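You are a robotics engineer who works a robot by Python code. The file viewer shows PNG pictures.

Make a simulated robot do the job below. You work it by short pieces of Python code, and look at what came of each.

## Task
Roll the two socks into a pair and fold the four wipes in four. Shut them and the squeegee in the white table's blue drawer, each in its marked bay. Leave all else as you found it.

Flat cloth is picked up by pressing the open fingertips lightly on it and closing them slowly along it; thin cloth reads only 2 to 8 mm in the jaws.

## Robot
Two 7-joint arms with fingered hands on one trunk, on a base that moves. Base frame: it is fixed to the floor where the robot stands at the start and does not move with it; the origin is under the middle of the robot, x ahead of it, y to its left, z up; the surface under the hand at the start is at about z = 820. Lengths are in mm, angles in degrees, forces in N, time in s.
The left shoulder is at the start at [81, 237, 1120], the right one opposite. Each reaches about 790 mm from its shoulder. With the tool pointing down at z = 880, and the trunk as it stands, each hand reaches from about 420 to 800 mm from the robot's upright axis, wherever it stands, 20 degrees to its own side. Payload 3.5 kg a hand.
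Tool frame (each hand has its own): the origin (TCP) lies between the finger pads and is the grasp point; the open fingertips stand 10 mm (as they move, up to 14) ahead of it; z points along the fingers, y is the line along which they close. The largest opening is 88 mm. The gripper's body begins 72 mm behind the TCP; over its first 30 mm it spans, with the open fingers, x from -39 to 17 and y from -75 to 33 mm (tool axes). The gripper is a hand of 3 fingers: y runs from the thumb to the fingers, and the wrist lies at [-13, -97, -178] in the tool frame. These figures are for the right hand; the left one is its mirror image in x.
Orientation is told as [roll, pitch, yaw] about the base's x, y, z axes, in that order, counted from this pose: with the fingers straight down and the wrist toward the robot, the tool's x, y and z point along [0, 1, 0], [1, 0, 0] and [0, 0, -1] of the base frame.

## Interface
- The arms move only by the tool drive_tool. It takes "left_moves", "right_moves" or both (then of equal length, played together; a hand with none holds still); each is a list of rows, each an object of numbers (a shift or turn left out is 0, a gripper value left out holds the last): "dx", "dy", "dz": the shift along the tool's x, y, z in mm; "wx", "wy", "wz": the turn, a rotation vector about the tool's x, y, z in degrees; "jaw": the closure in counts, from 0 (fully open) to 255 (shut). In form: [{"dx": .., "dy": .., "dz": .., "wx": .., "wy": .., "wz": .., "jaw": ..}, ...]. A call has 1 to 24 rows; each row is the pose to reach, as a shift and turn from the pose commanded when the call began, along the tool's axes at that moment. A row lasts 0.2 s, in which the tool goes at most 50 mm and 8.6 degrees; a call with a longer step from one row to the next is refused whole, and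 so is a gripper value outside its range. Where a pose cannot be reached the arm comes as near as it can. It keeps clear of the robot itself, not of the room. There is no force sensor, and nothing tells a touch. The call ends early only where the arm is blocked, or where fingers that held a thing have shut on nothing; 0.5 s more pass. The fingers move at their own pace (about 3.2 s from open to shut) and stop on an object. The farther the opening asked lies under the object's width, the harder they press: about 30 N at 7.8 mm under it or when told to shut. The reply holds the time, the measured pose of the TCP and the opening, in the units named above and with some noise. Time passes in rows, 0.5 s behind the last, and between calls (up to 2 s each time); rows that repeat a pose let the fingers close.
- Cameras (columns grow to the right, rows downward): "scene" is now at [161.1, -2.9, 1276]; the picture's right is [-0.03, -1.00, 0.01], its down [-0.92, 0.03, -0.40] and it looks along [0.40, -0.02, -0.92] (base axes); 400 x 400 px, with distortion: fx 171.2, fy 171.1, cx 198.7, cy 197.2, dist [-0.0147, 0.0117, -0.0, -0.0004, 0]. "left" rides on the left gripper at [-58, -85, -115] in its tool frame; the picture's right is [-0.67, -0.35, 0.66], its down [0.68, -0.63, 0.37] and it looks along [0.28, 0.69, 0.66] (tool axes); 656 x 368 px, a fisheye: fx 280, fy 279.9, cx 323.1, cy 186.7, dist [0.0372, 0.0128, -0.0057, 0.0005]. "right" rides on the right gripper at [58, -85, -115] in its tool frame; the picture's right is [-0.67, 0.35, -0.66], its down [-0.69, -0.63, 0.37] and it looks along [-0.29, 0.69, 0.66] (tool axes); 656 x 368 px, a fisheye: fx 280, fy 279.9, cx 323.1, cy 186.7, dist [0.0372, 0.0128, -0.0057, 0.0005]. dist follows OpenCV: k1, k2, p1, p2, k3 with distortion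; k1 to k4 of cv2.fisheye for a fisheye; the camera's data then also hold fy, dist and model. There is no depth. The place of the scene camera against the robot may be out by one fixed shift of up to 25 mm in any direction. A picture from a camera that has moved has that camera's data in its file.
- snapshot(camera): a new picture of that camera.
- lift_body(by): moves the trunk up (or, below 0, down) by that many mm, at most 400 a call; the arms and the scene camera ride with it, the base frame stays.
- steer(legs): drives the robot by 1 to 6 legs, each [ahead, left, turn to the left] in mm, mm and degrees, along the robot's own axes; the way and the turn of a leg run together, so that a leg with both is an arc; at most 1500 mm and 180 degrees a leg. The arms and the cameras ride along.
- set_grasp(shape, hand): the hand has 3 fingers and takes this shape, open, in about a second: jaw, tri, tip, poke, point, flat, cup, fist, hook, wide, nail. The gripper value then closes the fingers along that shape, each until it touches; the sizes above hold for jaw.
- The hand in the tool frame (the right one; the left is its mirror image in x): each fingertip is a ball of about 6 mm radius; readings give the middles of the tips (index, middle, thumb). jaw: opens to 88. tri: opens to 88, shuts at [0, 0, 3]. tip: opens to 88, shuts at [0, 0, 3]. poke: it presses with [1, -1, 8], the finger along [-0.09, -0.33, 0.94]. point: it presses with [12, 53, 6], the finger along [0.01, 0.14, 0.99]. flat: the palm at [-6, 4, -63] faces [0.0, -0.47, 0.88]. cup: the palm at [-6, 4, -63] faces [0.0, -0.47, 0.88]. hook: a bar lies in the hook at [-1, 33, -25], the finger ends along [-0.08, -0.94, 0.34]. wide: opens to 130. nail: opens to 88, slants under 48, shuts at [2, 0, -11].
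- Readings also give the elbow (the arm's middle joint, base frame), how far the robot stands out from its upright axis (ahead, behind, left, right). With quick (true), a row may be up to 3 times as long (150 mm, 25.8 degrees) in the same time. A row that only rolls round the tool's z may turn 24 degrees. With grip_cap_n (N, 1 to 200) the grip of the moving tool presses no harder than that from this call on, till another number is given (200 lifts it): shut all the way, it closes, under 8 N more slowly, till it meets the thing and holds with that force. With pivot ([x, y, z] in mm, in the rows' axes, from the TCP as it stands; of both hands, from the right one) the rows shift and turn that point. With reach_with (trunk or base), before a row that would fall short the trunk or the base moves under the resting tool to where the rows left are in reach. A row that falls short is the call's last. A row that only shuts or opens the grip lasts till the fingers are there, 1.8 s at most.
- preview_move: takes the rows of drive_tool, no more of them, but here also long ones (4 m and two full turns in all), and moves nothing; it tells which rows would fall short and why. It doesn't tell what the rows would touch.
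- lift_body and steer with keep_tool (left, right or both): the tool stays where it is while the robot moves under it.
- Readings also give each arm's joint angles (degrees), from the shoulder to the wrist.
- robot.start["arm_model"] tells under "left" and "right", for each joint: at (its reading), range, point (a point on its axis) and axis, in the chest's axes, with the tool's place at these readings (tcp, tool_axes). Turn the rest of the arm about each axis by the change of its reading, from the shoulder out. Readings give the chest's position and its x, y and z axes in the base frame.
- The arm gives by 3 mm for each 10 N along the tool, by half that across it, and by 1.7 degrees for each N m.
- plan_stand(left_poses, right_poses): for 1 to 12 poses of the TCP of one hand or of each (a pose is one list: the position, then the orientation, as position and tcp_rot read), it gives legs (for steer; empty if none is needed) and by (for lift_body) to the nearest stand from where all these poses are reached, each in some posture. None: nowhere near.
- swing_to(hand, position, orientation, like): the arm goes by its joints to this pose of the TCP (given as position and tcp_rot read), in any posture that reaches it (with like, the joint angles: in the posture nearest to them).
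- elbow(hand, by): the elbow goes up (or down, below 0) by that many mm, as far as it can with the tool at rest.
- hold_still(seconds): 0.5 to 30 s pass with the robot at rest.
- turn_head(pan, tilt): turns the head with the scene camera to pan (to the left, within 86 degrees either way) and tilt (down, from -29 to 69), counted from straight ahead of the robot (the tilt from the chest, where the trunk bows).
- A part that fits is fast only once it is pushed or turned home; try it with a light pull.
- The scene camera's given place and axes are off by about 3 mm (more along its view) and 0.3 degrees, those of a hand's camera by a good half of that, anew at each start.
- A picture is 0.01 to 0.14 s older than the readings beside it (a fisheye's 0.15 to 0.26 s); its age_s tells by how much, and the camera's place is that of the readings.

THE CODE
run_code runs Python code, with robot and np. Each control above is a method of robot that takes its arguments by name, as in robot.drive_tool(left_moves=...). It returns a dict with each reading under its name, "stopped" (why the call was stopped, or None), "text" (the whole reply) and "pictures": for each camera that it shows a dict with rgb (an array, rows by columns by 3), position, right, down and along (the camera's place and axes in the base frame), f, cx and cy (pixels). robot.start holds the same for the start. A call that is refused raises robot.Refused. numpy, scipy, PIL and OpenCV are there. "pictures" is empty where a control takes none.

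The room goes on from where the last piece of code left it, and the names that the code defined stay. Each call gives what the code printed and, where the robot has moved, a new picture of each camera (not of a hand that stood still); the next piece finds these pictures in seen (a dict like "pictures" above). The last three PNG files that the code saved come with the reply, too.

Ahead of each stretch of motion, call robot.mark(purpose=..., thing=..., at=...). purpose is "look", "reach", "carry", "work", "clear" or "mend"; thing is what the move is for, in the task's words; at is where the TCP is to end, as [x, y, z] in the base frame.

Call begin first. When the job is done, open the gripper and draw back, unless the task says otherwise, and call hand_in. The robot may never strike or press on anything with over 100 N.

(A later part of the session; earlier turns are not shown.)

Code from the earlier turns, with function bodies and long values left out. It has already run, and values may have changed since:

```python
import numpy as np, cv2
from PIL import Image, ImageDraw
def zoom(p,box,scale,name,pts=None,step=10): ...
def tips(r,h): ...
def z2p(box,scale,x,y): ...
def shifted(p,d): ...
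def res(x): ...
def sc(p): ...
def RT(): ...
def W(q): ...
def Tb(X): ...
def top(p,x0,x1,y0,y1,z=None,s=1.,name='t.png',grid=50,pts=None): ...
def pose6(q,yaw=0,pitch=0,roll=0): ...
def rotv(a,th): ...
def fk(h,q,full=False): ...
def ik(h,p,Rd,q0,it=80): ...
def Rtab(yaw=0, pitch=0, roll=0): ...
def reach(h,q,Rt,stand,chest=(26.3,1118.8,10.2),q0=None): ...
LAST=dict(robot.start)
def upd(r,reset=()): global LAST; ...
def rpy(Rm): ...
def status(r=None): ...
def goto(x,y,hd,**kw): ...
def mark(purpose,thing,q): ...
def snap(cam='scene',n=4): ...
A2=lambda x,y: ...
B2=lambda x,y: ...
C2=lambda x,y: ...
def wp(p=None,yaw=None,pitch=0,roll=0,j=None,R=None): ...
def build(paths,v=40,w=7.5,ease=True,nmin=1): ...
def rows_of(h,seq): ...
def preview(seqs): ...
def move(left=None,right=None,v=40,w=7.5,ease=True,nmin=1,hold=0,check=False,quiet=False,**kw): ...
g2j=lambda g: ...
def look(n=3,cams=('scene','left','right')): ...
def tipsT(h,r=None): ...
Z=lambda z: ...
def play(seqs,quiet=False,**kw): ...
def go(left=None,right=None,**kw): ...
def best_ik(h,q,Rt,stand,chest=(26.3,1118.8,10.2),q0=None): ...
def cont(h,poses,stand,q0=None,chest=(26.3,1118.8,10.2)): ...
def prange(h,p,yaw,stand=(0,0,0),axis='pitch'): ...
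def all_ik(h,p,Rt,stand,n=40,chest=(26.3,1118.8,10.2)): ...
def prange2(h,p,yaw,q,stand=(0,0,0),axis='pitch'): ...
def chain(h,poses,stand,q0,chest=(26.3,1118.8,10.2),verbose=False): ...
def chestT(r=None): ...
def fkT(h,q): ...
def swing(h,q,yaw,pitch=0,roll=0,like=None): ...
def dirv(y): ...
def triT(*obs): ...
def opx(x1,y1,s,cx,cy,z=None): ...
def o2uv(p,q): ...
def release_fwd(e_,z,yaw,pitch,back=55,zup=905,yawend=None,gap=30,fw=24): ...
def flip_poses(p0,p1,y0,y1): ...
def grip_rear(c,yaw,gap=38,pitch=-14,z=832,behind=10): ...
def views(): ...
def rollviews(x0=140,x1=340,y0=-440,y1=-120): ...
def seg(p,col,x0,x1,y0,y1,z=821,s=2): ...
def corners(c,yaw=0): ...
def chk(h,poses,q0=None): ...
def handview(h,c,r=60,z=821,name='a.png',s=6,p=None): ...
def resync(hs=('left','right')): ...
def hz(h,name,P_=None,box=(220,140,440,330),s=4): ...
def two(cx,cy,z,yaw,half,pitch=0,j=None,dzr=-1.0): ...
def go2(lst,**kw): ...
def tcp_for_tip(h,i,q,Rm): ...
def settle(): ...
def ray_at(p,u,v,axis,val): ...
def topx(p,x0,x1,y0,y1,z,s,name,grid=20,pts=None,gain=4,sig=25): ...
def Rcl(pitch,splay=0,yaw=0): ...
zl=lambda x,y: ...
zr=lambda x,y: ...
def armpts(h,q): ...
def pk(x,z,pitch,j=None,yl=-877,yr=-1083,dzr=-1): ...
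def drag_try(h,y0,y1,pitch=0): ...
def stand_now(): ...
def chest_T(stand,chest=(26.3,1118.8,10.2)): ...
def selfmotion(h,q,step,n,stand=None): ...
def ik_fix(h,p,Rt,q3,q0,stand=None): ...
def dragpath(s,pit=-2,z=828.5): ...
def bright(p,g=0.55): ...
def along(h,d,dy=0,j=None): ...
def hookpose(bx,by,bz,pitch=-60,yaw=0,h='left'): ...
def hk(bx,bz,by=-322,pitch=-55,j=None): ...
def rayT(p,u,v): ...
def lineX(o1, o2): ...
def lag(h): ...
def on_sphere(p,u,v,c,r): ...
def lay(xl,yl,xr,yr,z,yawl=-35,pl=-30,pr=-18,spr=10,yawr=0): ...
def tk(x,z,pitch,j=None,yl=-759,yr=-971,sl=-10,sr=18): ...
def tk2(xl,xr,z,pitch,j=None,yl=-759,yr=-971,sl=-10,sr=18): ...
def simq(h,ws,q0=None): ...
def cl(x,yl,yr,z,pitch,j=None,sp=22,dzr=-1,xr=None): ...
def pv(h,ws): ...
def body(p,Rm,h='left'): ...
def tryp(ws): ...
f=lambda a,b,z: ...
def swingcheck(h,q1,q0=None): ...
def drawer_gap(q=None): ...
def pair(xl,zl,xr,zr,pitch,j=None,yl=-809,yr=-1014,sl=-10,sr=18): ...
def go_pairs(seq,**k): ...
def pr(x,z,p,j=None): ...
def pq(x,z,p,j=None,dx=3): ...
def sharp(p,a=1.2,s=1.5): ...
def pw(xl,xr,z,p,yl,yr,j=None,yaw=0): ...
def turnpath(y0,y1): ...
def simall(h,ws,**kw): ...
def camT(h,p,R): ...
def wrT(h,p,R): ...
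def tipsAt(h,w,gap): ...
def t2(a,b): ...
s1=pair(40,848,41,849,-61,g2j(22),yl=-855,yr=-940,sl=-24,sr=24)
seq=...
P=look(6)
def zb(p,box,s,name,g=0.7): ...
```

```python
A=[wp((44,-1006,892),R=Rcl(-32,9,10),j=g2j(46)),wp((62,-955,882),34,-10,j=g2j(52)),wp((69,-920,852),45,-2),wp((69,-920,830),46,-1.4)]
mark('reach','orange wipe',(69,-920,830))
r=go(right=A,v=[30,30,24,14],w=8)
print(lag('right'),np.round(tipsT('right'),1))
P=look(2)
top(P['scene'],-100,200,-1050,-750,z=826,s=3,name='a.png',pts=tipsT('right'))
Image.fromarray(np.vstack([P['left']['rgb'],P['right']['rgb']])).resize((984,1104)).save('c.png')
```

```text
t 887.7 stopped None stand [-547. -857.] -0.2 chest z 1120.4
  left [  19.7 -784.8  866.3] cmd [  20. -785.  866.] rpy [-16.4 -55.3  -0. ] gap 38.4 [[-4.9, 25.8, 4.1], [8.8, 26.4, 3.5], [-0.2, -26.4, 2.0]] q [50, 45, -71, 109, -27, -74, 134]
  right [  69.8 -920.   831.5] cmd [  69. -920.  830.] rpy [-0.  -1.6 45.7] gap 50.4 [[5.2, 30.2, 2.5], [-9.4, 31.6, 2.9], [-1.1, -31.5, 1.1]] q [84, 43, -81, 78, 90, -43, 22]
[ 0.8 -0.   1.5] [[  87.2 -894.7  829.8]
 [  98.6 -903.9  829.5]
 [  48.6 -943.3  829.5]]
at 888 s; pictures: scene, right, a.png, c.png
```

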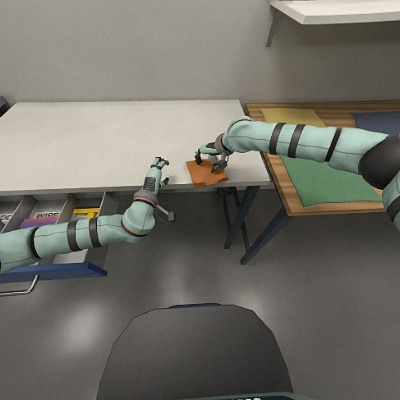

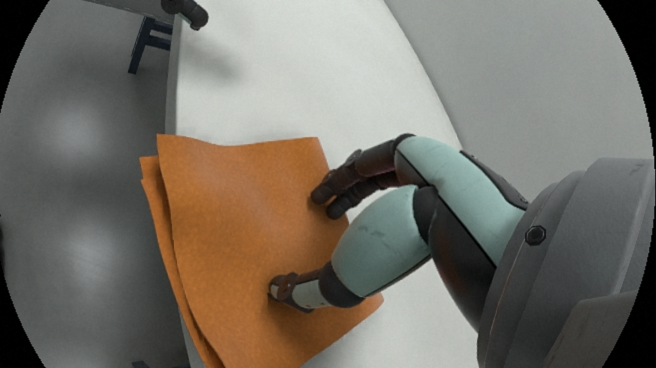

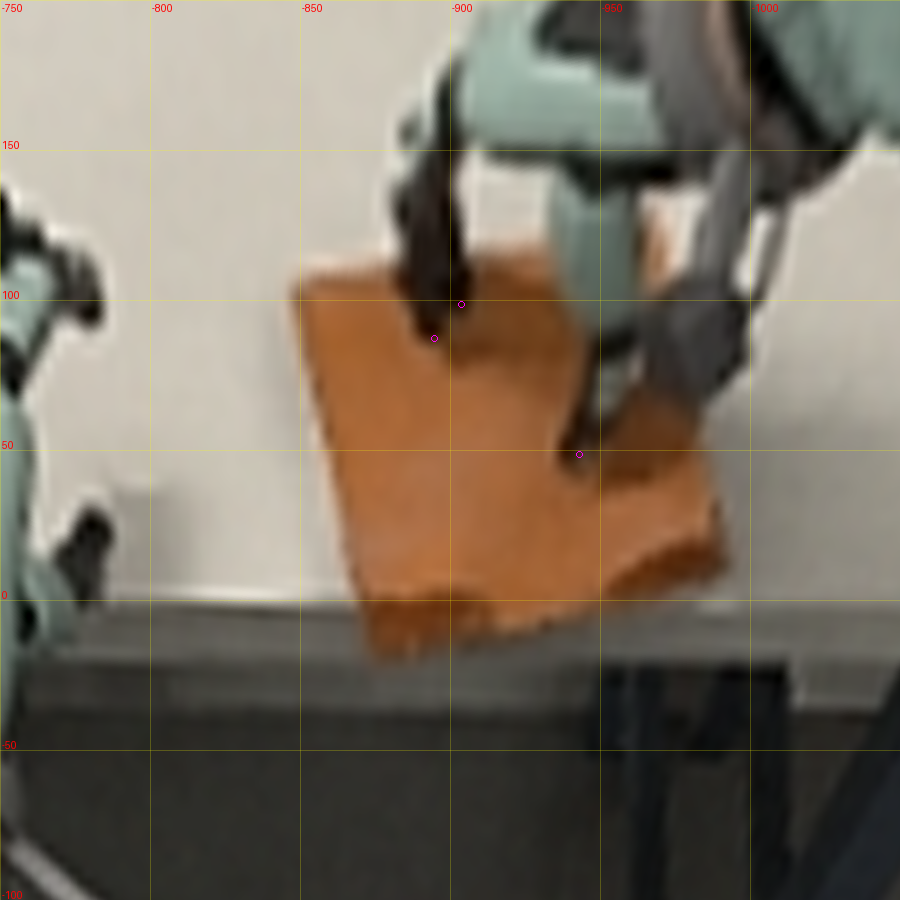

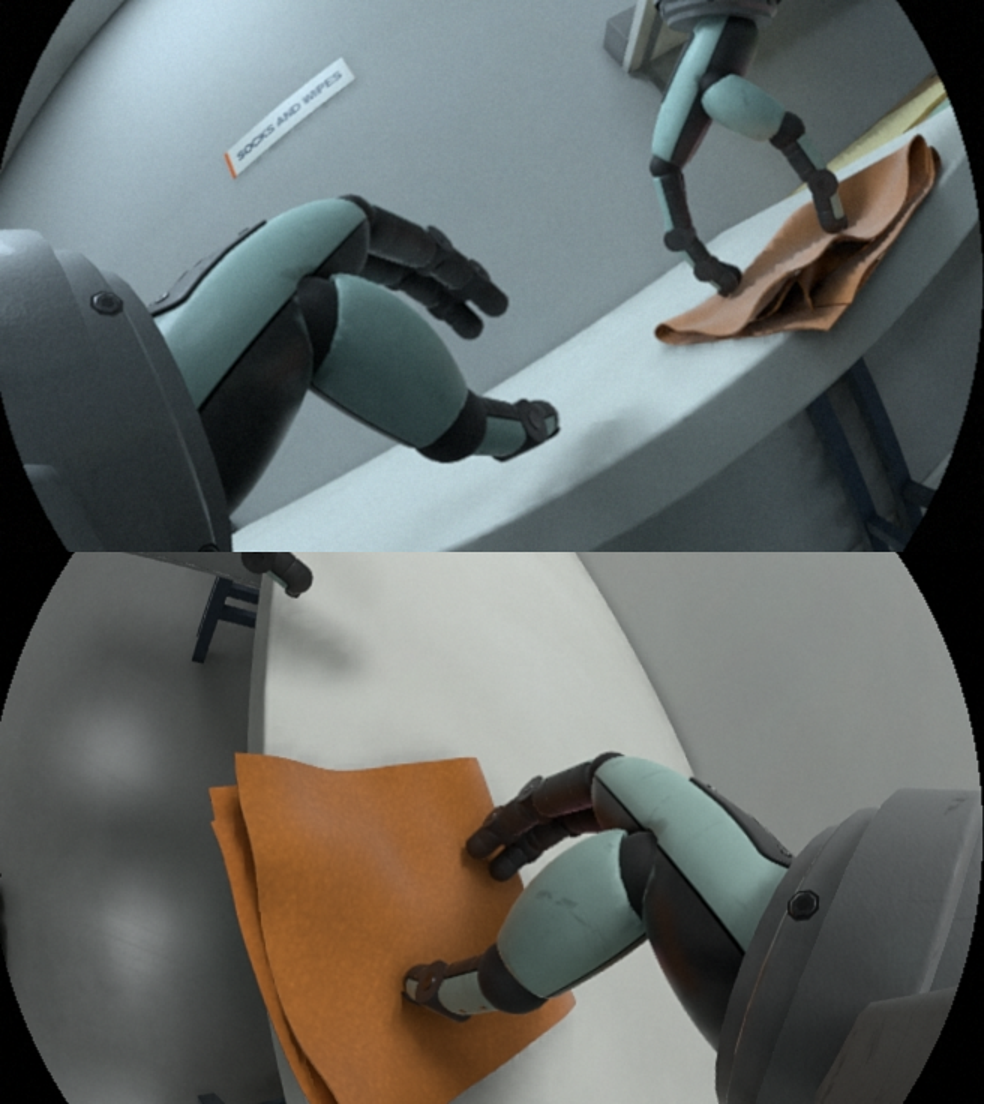

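```python
mark('work','orange wipe',(46,-914,828.5))
r=go(right=[wp((68,-920,828.3),46,-1.4),wp((45,-914,828.3),33,-1.4)],v=[4,7],w=4)
print(lag('right'),np.round(tipsT('right'),1))
P=look(2)
top(P['scene'],-100,200,-1050,-750,z=826,s=3,name='a.png',pts=tipsT('right'))
Image.fromarray(np.vstack([P['left']['rgb'],P['right']['rgb']])).resize((984,1104)).save('c.png')
```

```text
t 889.3 stopped None stand [-547. -857.] -0.2 chest z 1119.1
  left [  19.7 -784.8  866.3] cmd [  20. -785.  866.] rpy [-16.4 -55.3  -0. ] gap 38.4 [[-4.9, 25.8, 4.1], [8.8, 26.4, 3.5], [-0.2, -26.4, 2.0]] q [51, 45, -71, 109, -27, -74, 134]
  right [  46.  -913.7  831. ] cmd [  45.  -914.   828.3] rpy [-0.2 -1.3 32.8] gap 54.0 [[5.2, 30.2, 2.5], [-10.2, 31.9, 2.1], [-0.2, -33.5, 3.4]] q [86, 44, -85, 89, 71, -49, 58]
[1.  0.3 2.7] [[  68.6 -893.   829.2]
 [  78.4 -905.   829.7]
 [  18.1 -932.   826.8]]
at 890 s; pictures: scene, right, a.png, c.png
```

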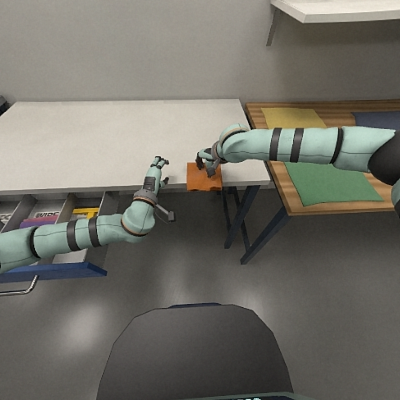

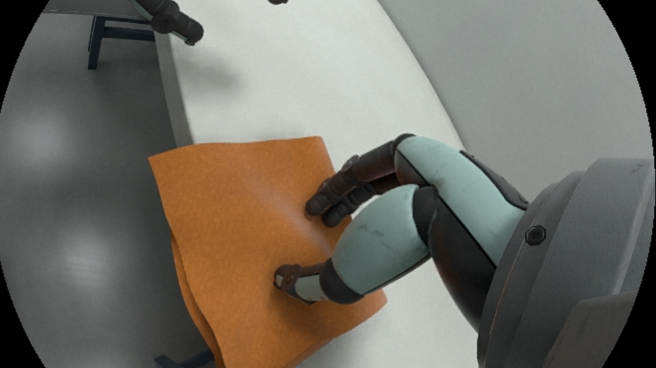

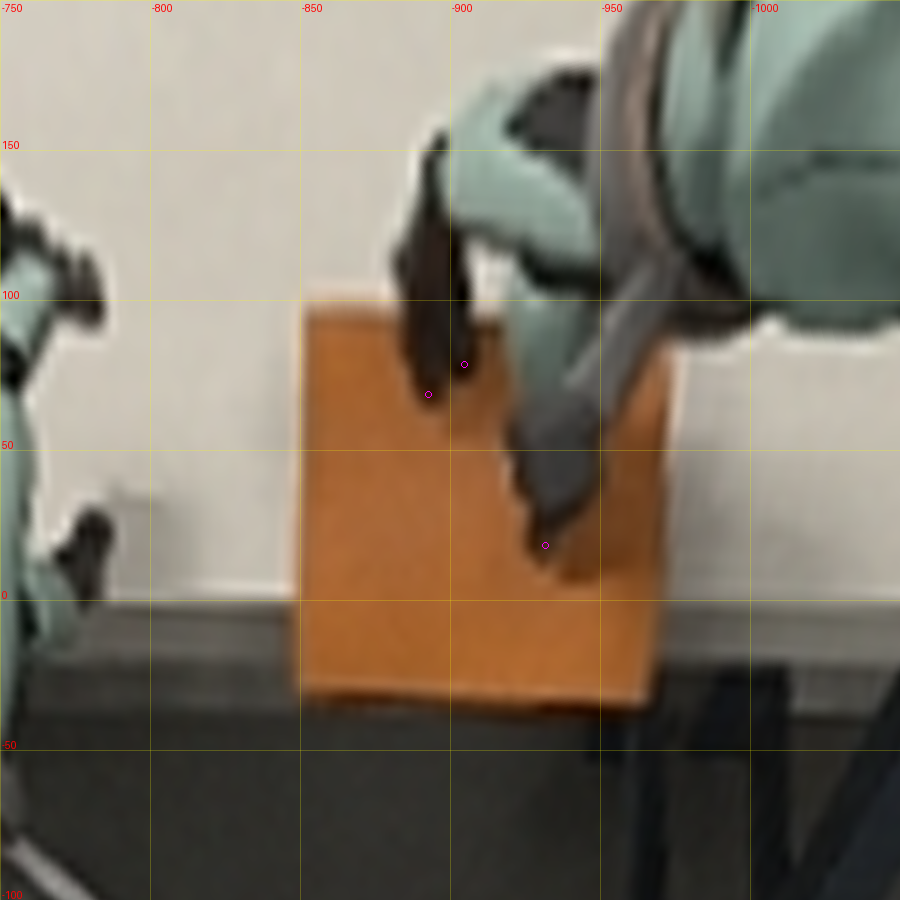

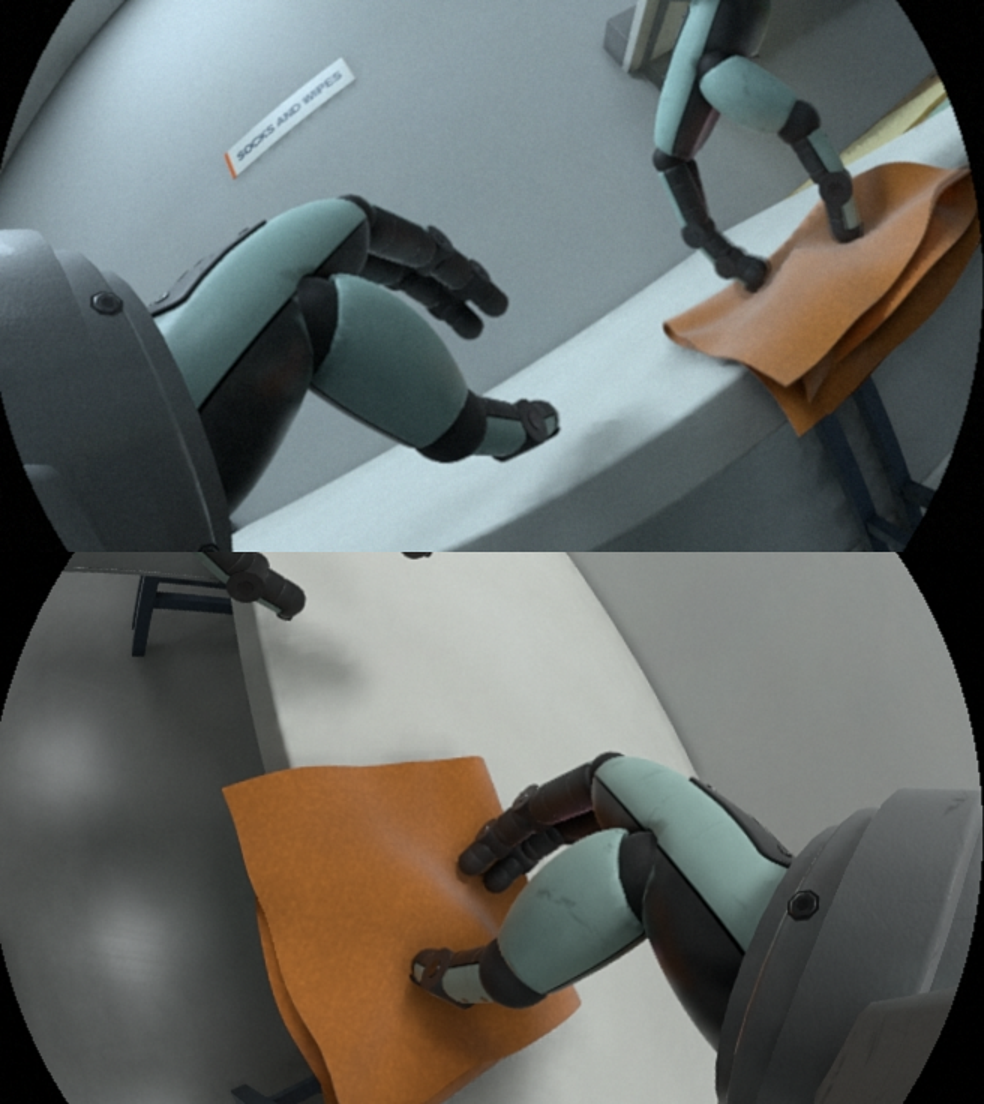

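```python
R_=[wp((46,-915,850),32,-2),wp((44,-960,900),24,-10),wp((30,-1030,935),10,-24),wp((0,-1085,950),0,-32)]
L_=[wp((18,-785,866),R=Rcl(-55,-16)),wp((-12,-800,866),R=Rcl(-58,-14),j=g2j(52)),wp((-55,-860,850),R=Rcl(-64,-6,-1),j=g2j(66)),wp((-62,-906,826),R=Rcl(-69,0,-2),j=g2j(68))]
sq=build({'left':L_,'right':R_},v=30,w=8)
for a,b in zip(sq['left'],sq['right']):
    print(np.round(a[0]),np.round(b[0]),'camcam',round(np.linalg.norm(camT('left',a[0],a[1])-camT('right',b[0],b[1]))),'camR-tcpL',round(np.linalg.norm(a[0]-camT('right',b[0],b[1]))),'thumb',tipsAt('left',dict(p=a[0],R=a[1]),66)[2])
print(preview(sq)['text'][:200])
G=[wp((-48,-906,806),R=Rcl(-72,0,-2)),wp((7,-908,806),R=Rcl(-72,0,-2))]
e,m6,q=simq('left',L_+G); print(e,m6,q,drawer_gap(q)); print(pv('left',L_+G))
```

```text
[  19. -785.  866.] [  46. -915.  845.] camcam 155 camR-tcpL 176 thumb [  -2.  -785.6  833. ]
[  11. -787.  866.] [  46. -924.  870.] camcam 172 camR-tcpL 189 thumb [  -9.3 -787.9  832.6]
[  -4. -795.  866.] [  45. -948.  891.] camcam 194 camR-tcpL 203 thumb [ -23.7 -795.6  832.1]
[ -20. -807.  865.] [  43. -971.  908.] camcam 209 camR-tcpL 211 thumb [ -38.4 -807.3  830.7]
[ -39. -829.  860.] [  38. -997.  922.] camcam 217 camR-tcpL 211 thumb [ -56.  -829.6  824.6]
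[ -53. -855.  852.] [   32. -1024.   933.] camcam 223 camR-tcpL 211 thumb [ -69.  -854.7  816.1]
[ -59. -876.  843.] [   22. -1049.   941.] camcam 228 camR-tcpL 214 thumb [ -72.8 -876.   806.8]
[ -62. -897.  832.] [    8. -1074.   948.] camcam 233 camR-tcpL 222 thumb [ -74.4 -896.5  794.8]
[ -62. -906.  826.] [   -0. -1085.   950.] camcam 235 camR-tcpL 225 thumb [ -74.1 -905.6  788.9]
every row is in reach
left fingertips at the last pose, as now bent (base frame): [[155.0, -570.0, 848.0], [158.0, -557.0, 850.0], [137.0, -560.0, 801.0]]
right fingertips at the last pose, as now ben
0.2 76 [ 49.   7. -76.  68. -45. -95. 142.] (117, [-283.0, -644.0, 880.0])
every row is in reach
at 890 s; pictures: scene
```

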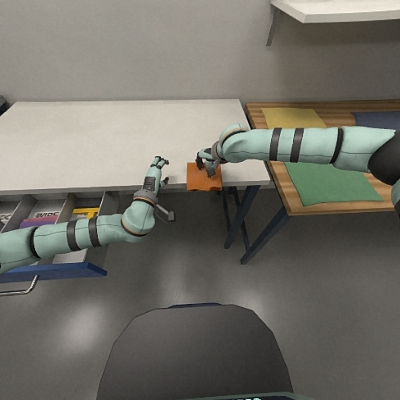

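```python
mark('reach','orange wipe',(-62,-906,826))
r=go(left=L_,right=R_,v=30,w=8)
print(drawer_gap())
P=look(3)
top(P['scene'],-100,200,-1050,-750,z=826,s=3,name='a.png')
zb(P['left'],(250,100,560,368),3.2,'b.png')
Image.fromarray(P['right']['rgb']).resize((984,552)).save('c.png')
```

```text
t 893.3 stopped None stand [-547. -857.] -0.2 chest z 1119.8
  left [ -62.2 -906.6  826.4] cmd [ -62. -906.  826.] rpy [  0.4 -69.2  -2.6] gap 68.9 [[-5.0, 39.6, 3.9], [8.9, 39.4, 3.5], [1.1, -40.5, 2.8]] q [42, 12, -77, 88, -43, -102, 131]
  right [ 5.0000e-01 -1.0848e+03  9.5080e+02] cmd [   -0. -1085.   950.] rpy [ -0.  -32.    0.1] gap 50.4 [[5.0, 32.5, 3.0], [-9.1, 31.8, 3.1], [-1.0, -33.4, 2.7]] q [69, 77, -70, 131, 30, -79, 116]
(98, [-310.0, -609.0, 862.0])
at 893 s; pictures: scene, right, left, a.png, b.png, c.png
```

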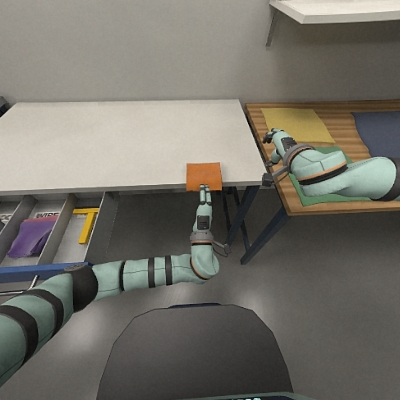

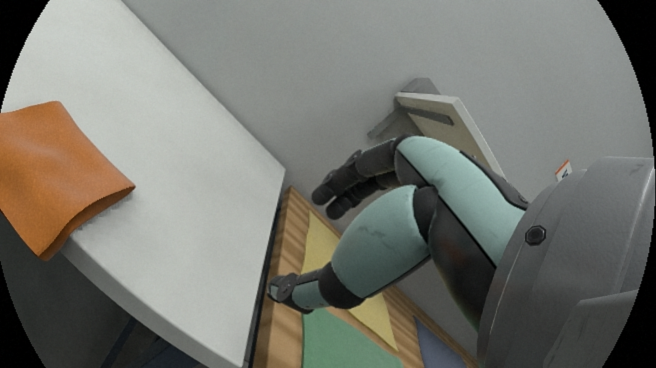

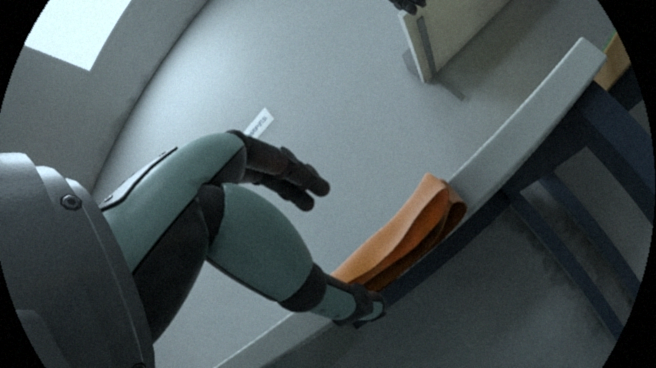

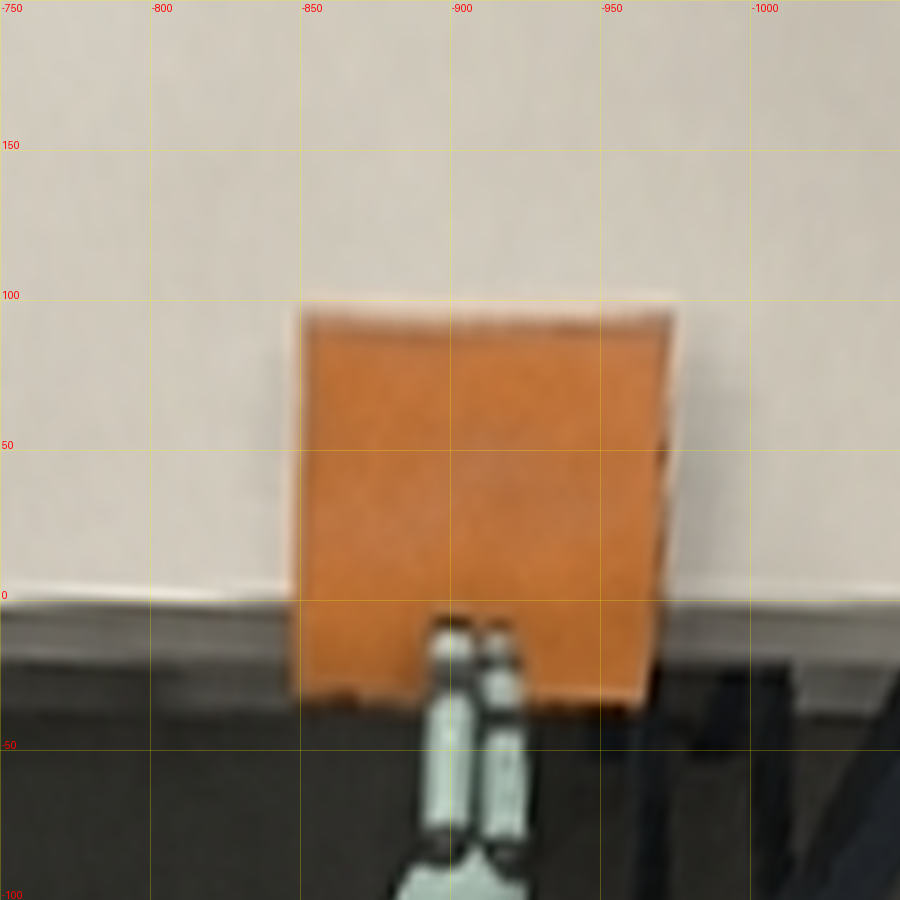

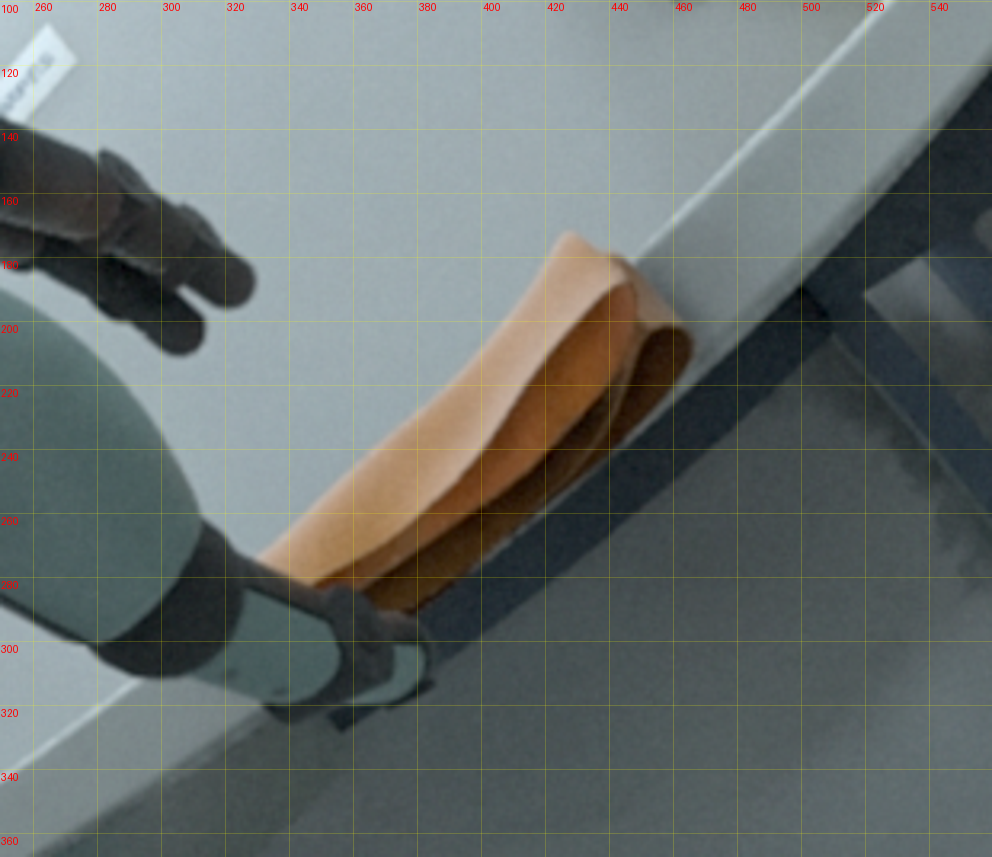

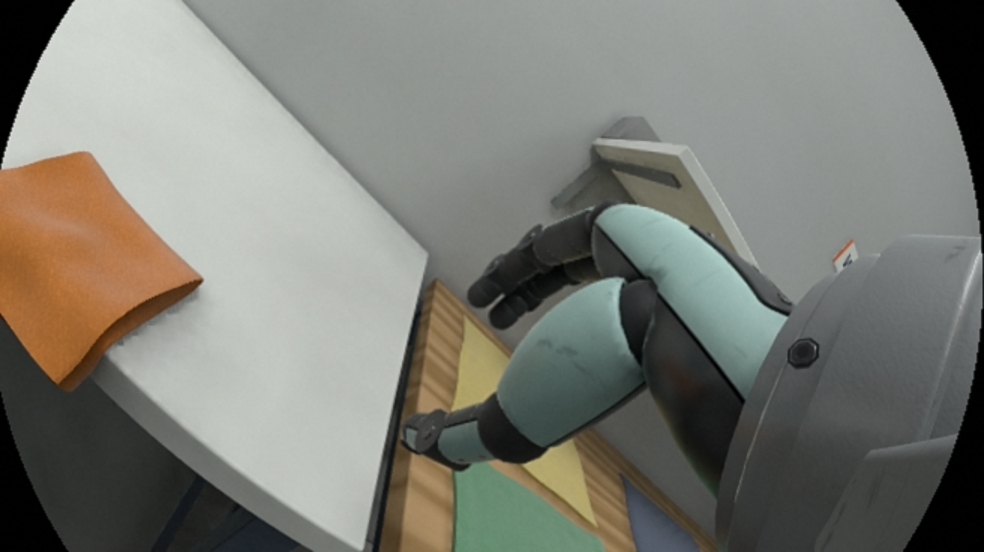

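```python
Rg=Rcl(-72,0,-1.5)
G=[wp((-48,-907,806),R=Rg),wp((7,-908,806),R=Rg),wp((3,-908,814),R=Rg,j=g2j(50)),wp((-4,-908,820),R=Rg,j=g2j(30))]
mark('reach','orange wipe',(-4,-908,820))
r=go(left=G,v=[20,20,8,7],w=6,hold=2,grip_cap_n=14)
print(lag('left'),np.round(tipsT('left'),1))
P=look(3)
top(P['scene'],-100,200,-1050,-750,z=826,s=3,name='a.png')
zb(P['left'],(250,100,560,368),3.2,'b.png')
```

```text
t 897.0 stopped None stand [-547. -857.] -0.2 chest z 1119.8
  left [  -4.1 -908.6  820.1] cmd [  -4. -908.  820.] rpy [  0.5 -71.9  -2.2] gap 30.2 [[-4.6, 21.0, 3.5], [8.4, 20.7, 2.3], [-0.3, -22.5, 2.0]] q [47, 10, -75, 75, -45, -96, 138]
  right [   -0.  -1084.9   950.7] cmd [   -0. -1085.   950.] rpy [ -0.  -32.    0.1] gap 50.4 [[5.0, 32.5, 3.0], [-9.1, 31.8, 3.1], [-1.0, -33.4, 2.7]] q [69, 77, -70, 131, 30, -79, 117]
[-0.1 -0.6  0.1] [[   5.6 -913.5  839. ]
 [   4.8 -900.5  839.1]
 [  -9.2 -908.7  798.1]]
at 897 s; pictures: scene, left, a.png, b.png
```

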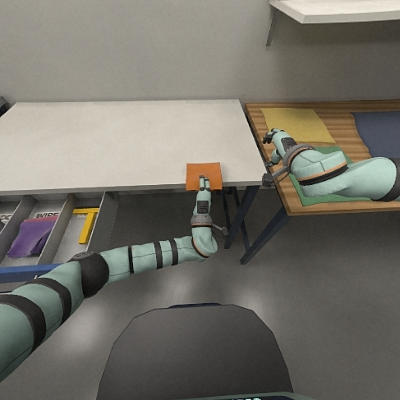

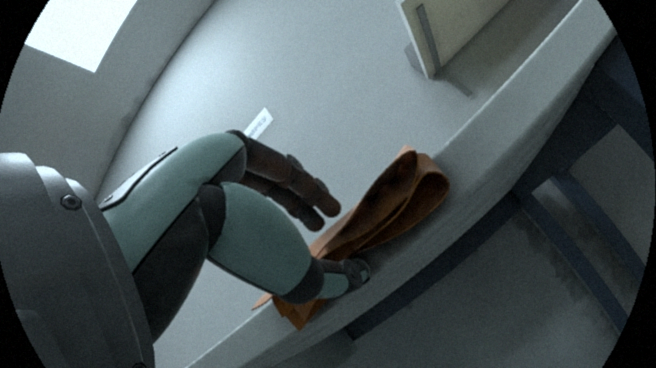

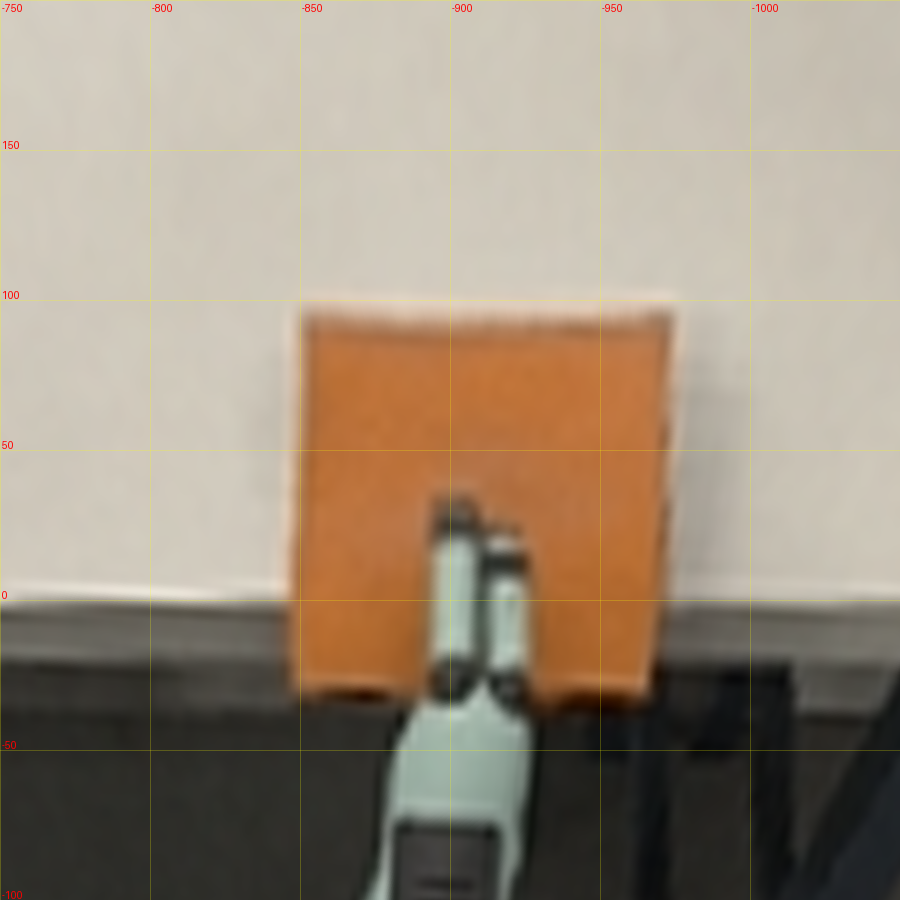

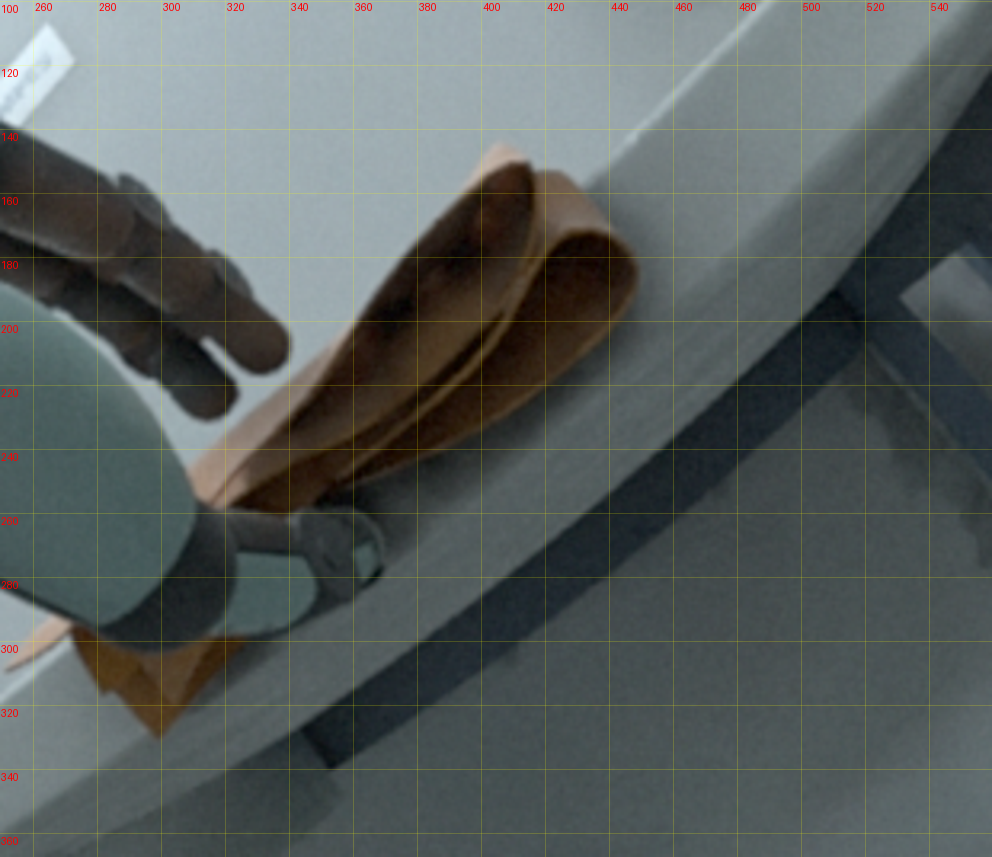

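```python
mark('reach','orange wipe',(-8,-908,826))
r=go(left=[wp((-7,-908,824),R=Rg,j=g2j(14)),wp((-8,-908,826),R=Rg,j=255)],v=5,w=6,hold=3,grip_cap_n=14,quiet=True)
print(LAST['left_finger_gap'],LAST['left_fingertips'])
mark('carry','orange wipe',(-62,-312,885))
r=go(left=[wp((2,-906,850),-2,-64),wp((36,-880,930),-3,-46),wp((40,-810,965),-4,-36)],v=[18,28,30],w=7)
P=look(3)
zoom(P['scene'],(0,80,260,300),3.7,'a.png',step=0)
zb(P['left'],(200,60,600,368),2.5,'b.png')
```

```text
6.7 [[-6.3, 5.8, 2.8], [8.3, 6.9, 1.1], [-0.9, -5.7, 0.2]]
t 901.7 stopped None stand [-547. -857.] -0.2 chest z 1120.3
  left [  38.8 -809.7  965.9] cmd [  40. -810.  965.] rpy [ -0.1 -36.   -4. ] gap 2.4 [[-0.6, 6.3, 3.1], [8.5, 5.7, 3.0], [1.1, -7.2, 1.8]] q [55, 30, -43, 114, 22, -97, 89]
  right [-2.0000e-01 -1.0845e+03  9.5080e+02] cmd [   -0. -1085.   950.] rpy [ -0.  -31.9   0.1] gap 50.4 [[5.0, 32.5, 3.0], [-9.1, 31.8, 3.1], [-1.0, -33.4, 2.7]] q [68, 77, -70, 131, 30, -79, 117]
at 903 s; pictures: scene, left, a.png, b.png
```

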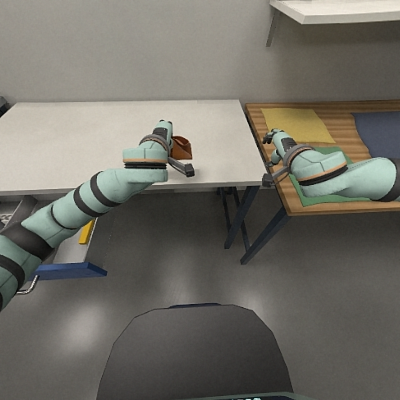

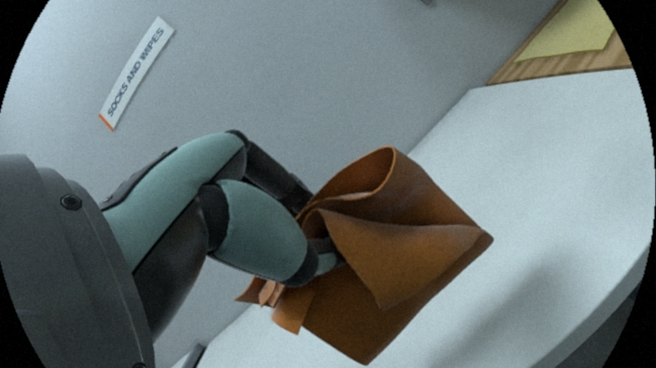

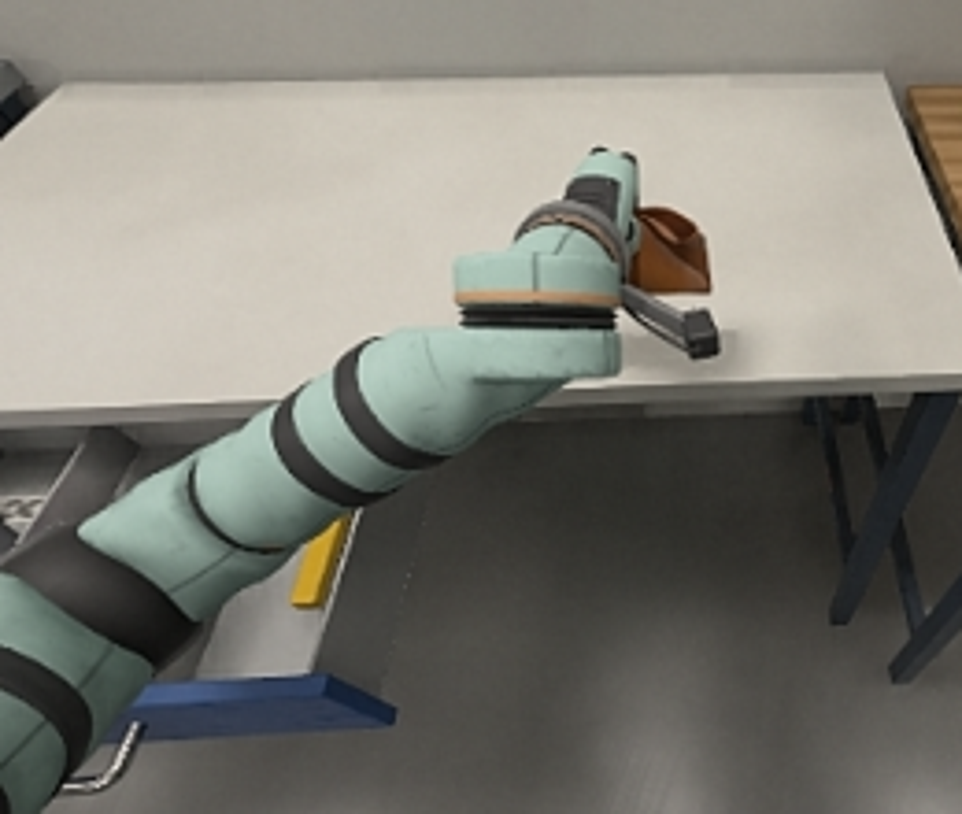

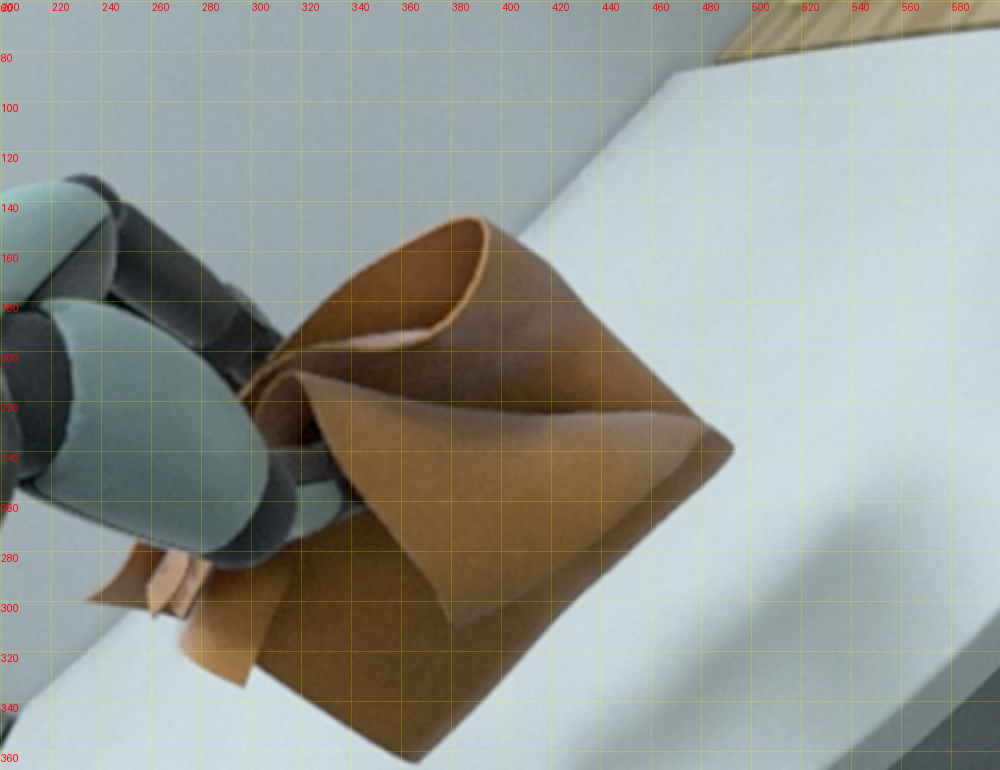

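```python
P=look(5)
zb(P['right'],(0,0,330,368),2.6,'a.png')
zoom(P['scene'],(140,110,220,190),11,'b.png',step=10)
print(Tb(sc(P['left'])['position']),Tb(sc(P['right'])['position']))
```

```text
[-101.35679028 -857.65913208 1008.8       ] [ -133.84204767 -1026.91301845  1003.5       ]
at 903 s; pictures: a.png, b.png
```

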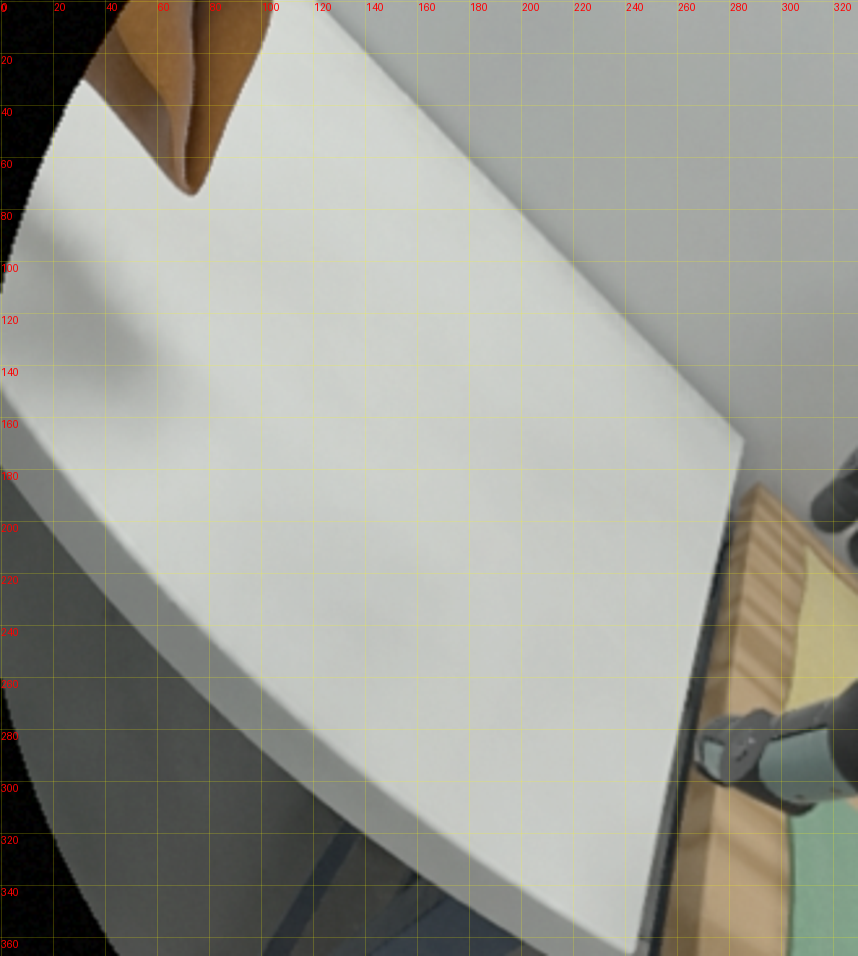

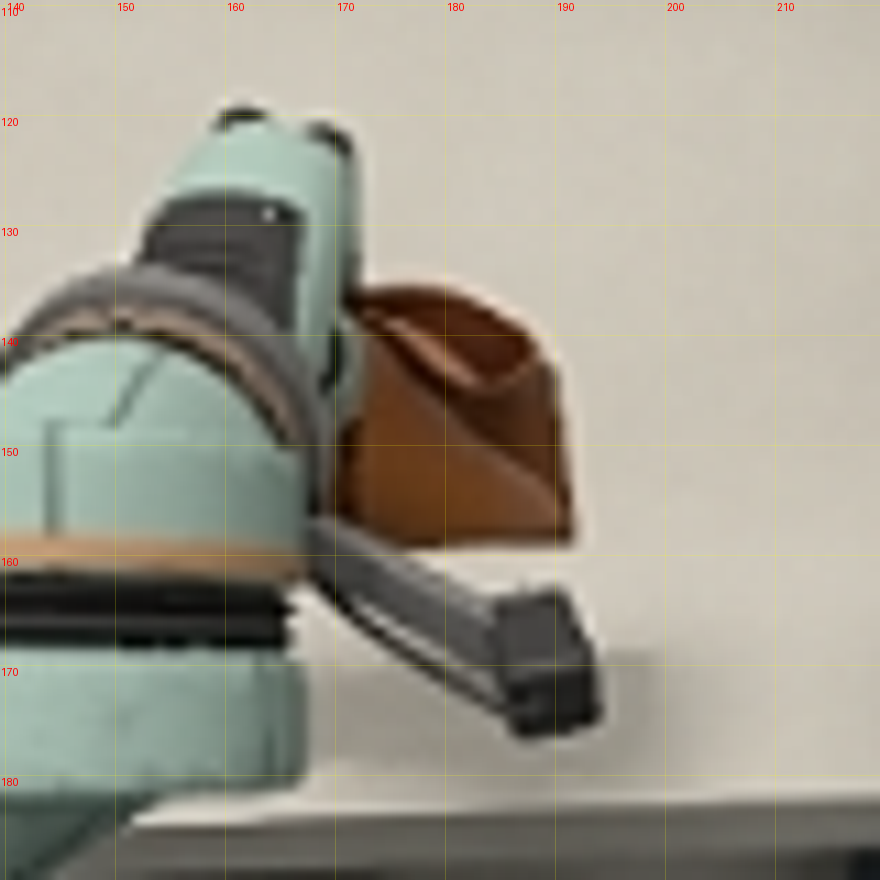

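```python
C=[wp((-20,-620,965),-5,-32),wp((-65,-450,940),-6,-28),wp((-62,-325,885),-7,-26)]
print(pv('left',C)); print(simq('left',C))
mark('carry','orange wipe',(-62,-325,885))
r=go(left=C,v=[34,34,24],w=7,hold=2)
print(drawer_gap())
P=look(4)
zoom(P['scene'],(0,100,160,320),4.2,'a.png',step=0)
Image.fromarray((255*(P['left']['rgb']/255.)**0.7).astype(np.uint8)).resize((1312,736),Image.BICUBIC).save('b.png')
```

```text
every row is in reach
(np.float64(0.2), 2, array([-19.,  96.,  -1.,  96.,  27.,   7.,  62.]))
t 907.6 stopped None stand [-547. -857.] -0.2 chest z 1119.1
  left [ -62.  -324.6  884.7] cmd [ -62. -325.  885.] rpy [  0.1 -26.2  -7.3] gap 2.4 [[-0.6, 6.3, 3.1], [8.5, 5.7, 3.0], [1.1, -7.2, 1.8]] q [-20, 97, 0, 96, 30, 8, 59]
  right [-1.0000e-01 -1.0831e+03  9.5110e+02] cmd [   -0. -1085.   950.] rpy [ -0.1 -31.9   0.2] gap 50.4 [[5.0, 32.5, 3.0], [-9.1, 31.8, 3.1], [-1.0, -33.4, 2.7]] q [69, 77, -70, 131, 30, -79, 116]
(188, [-478.0, -318.0, 1143.0])
at 908 s; pictures: scene, left, a.png, b.png
```

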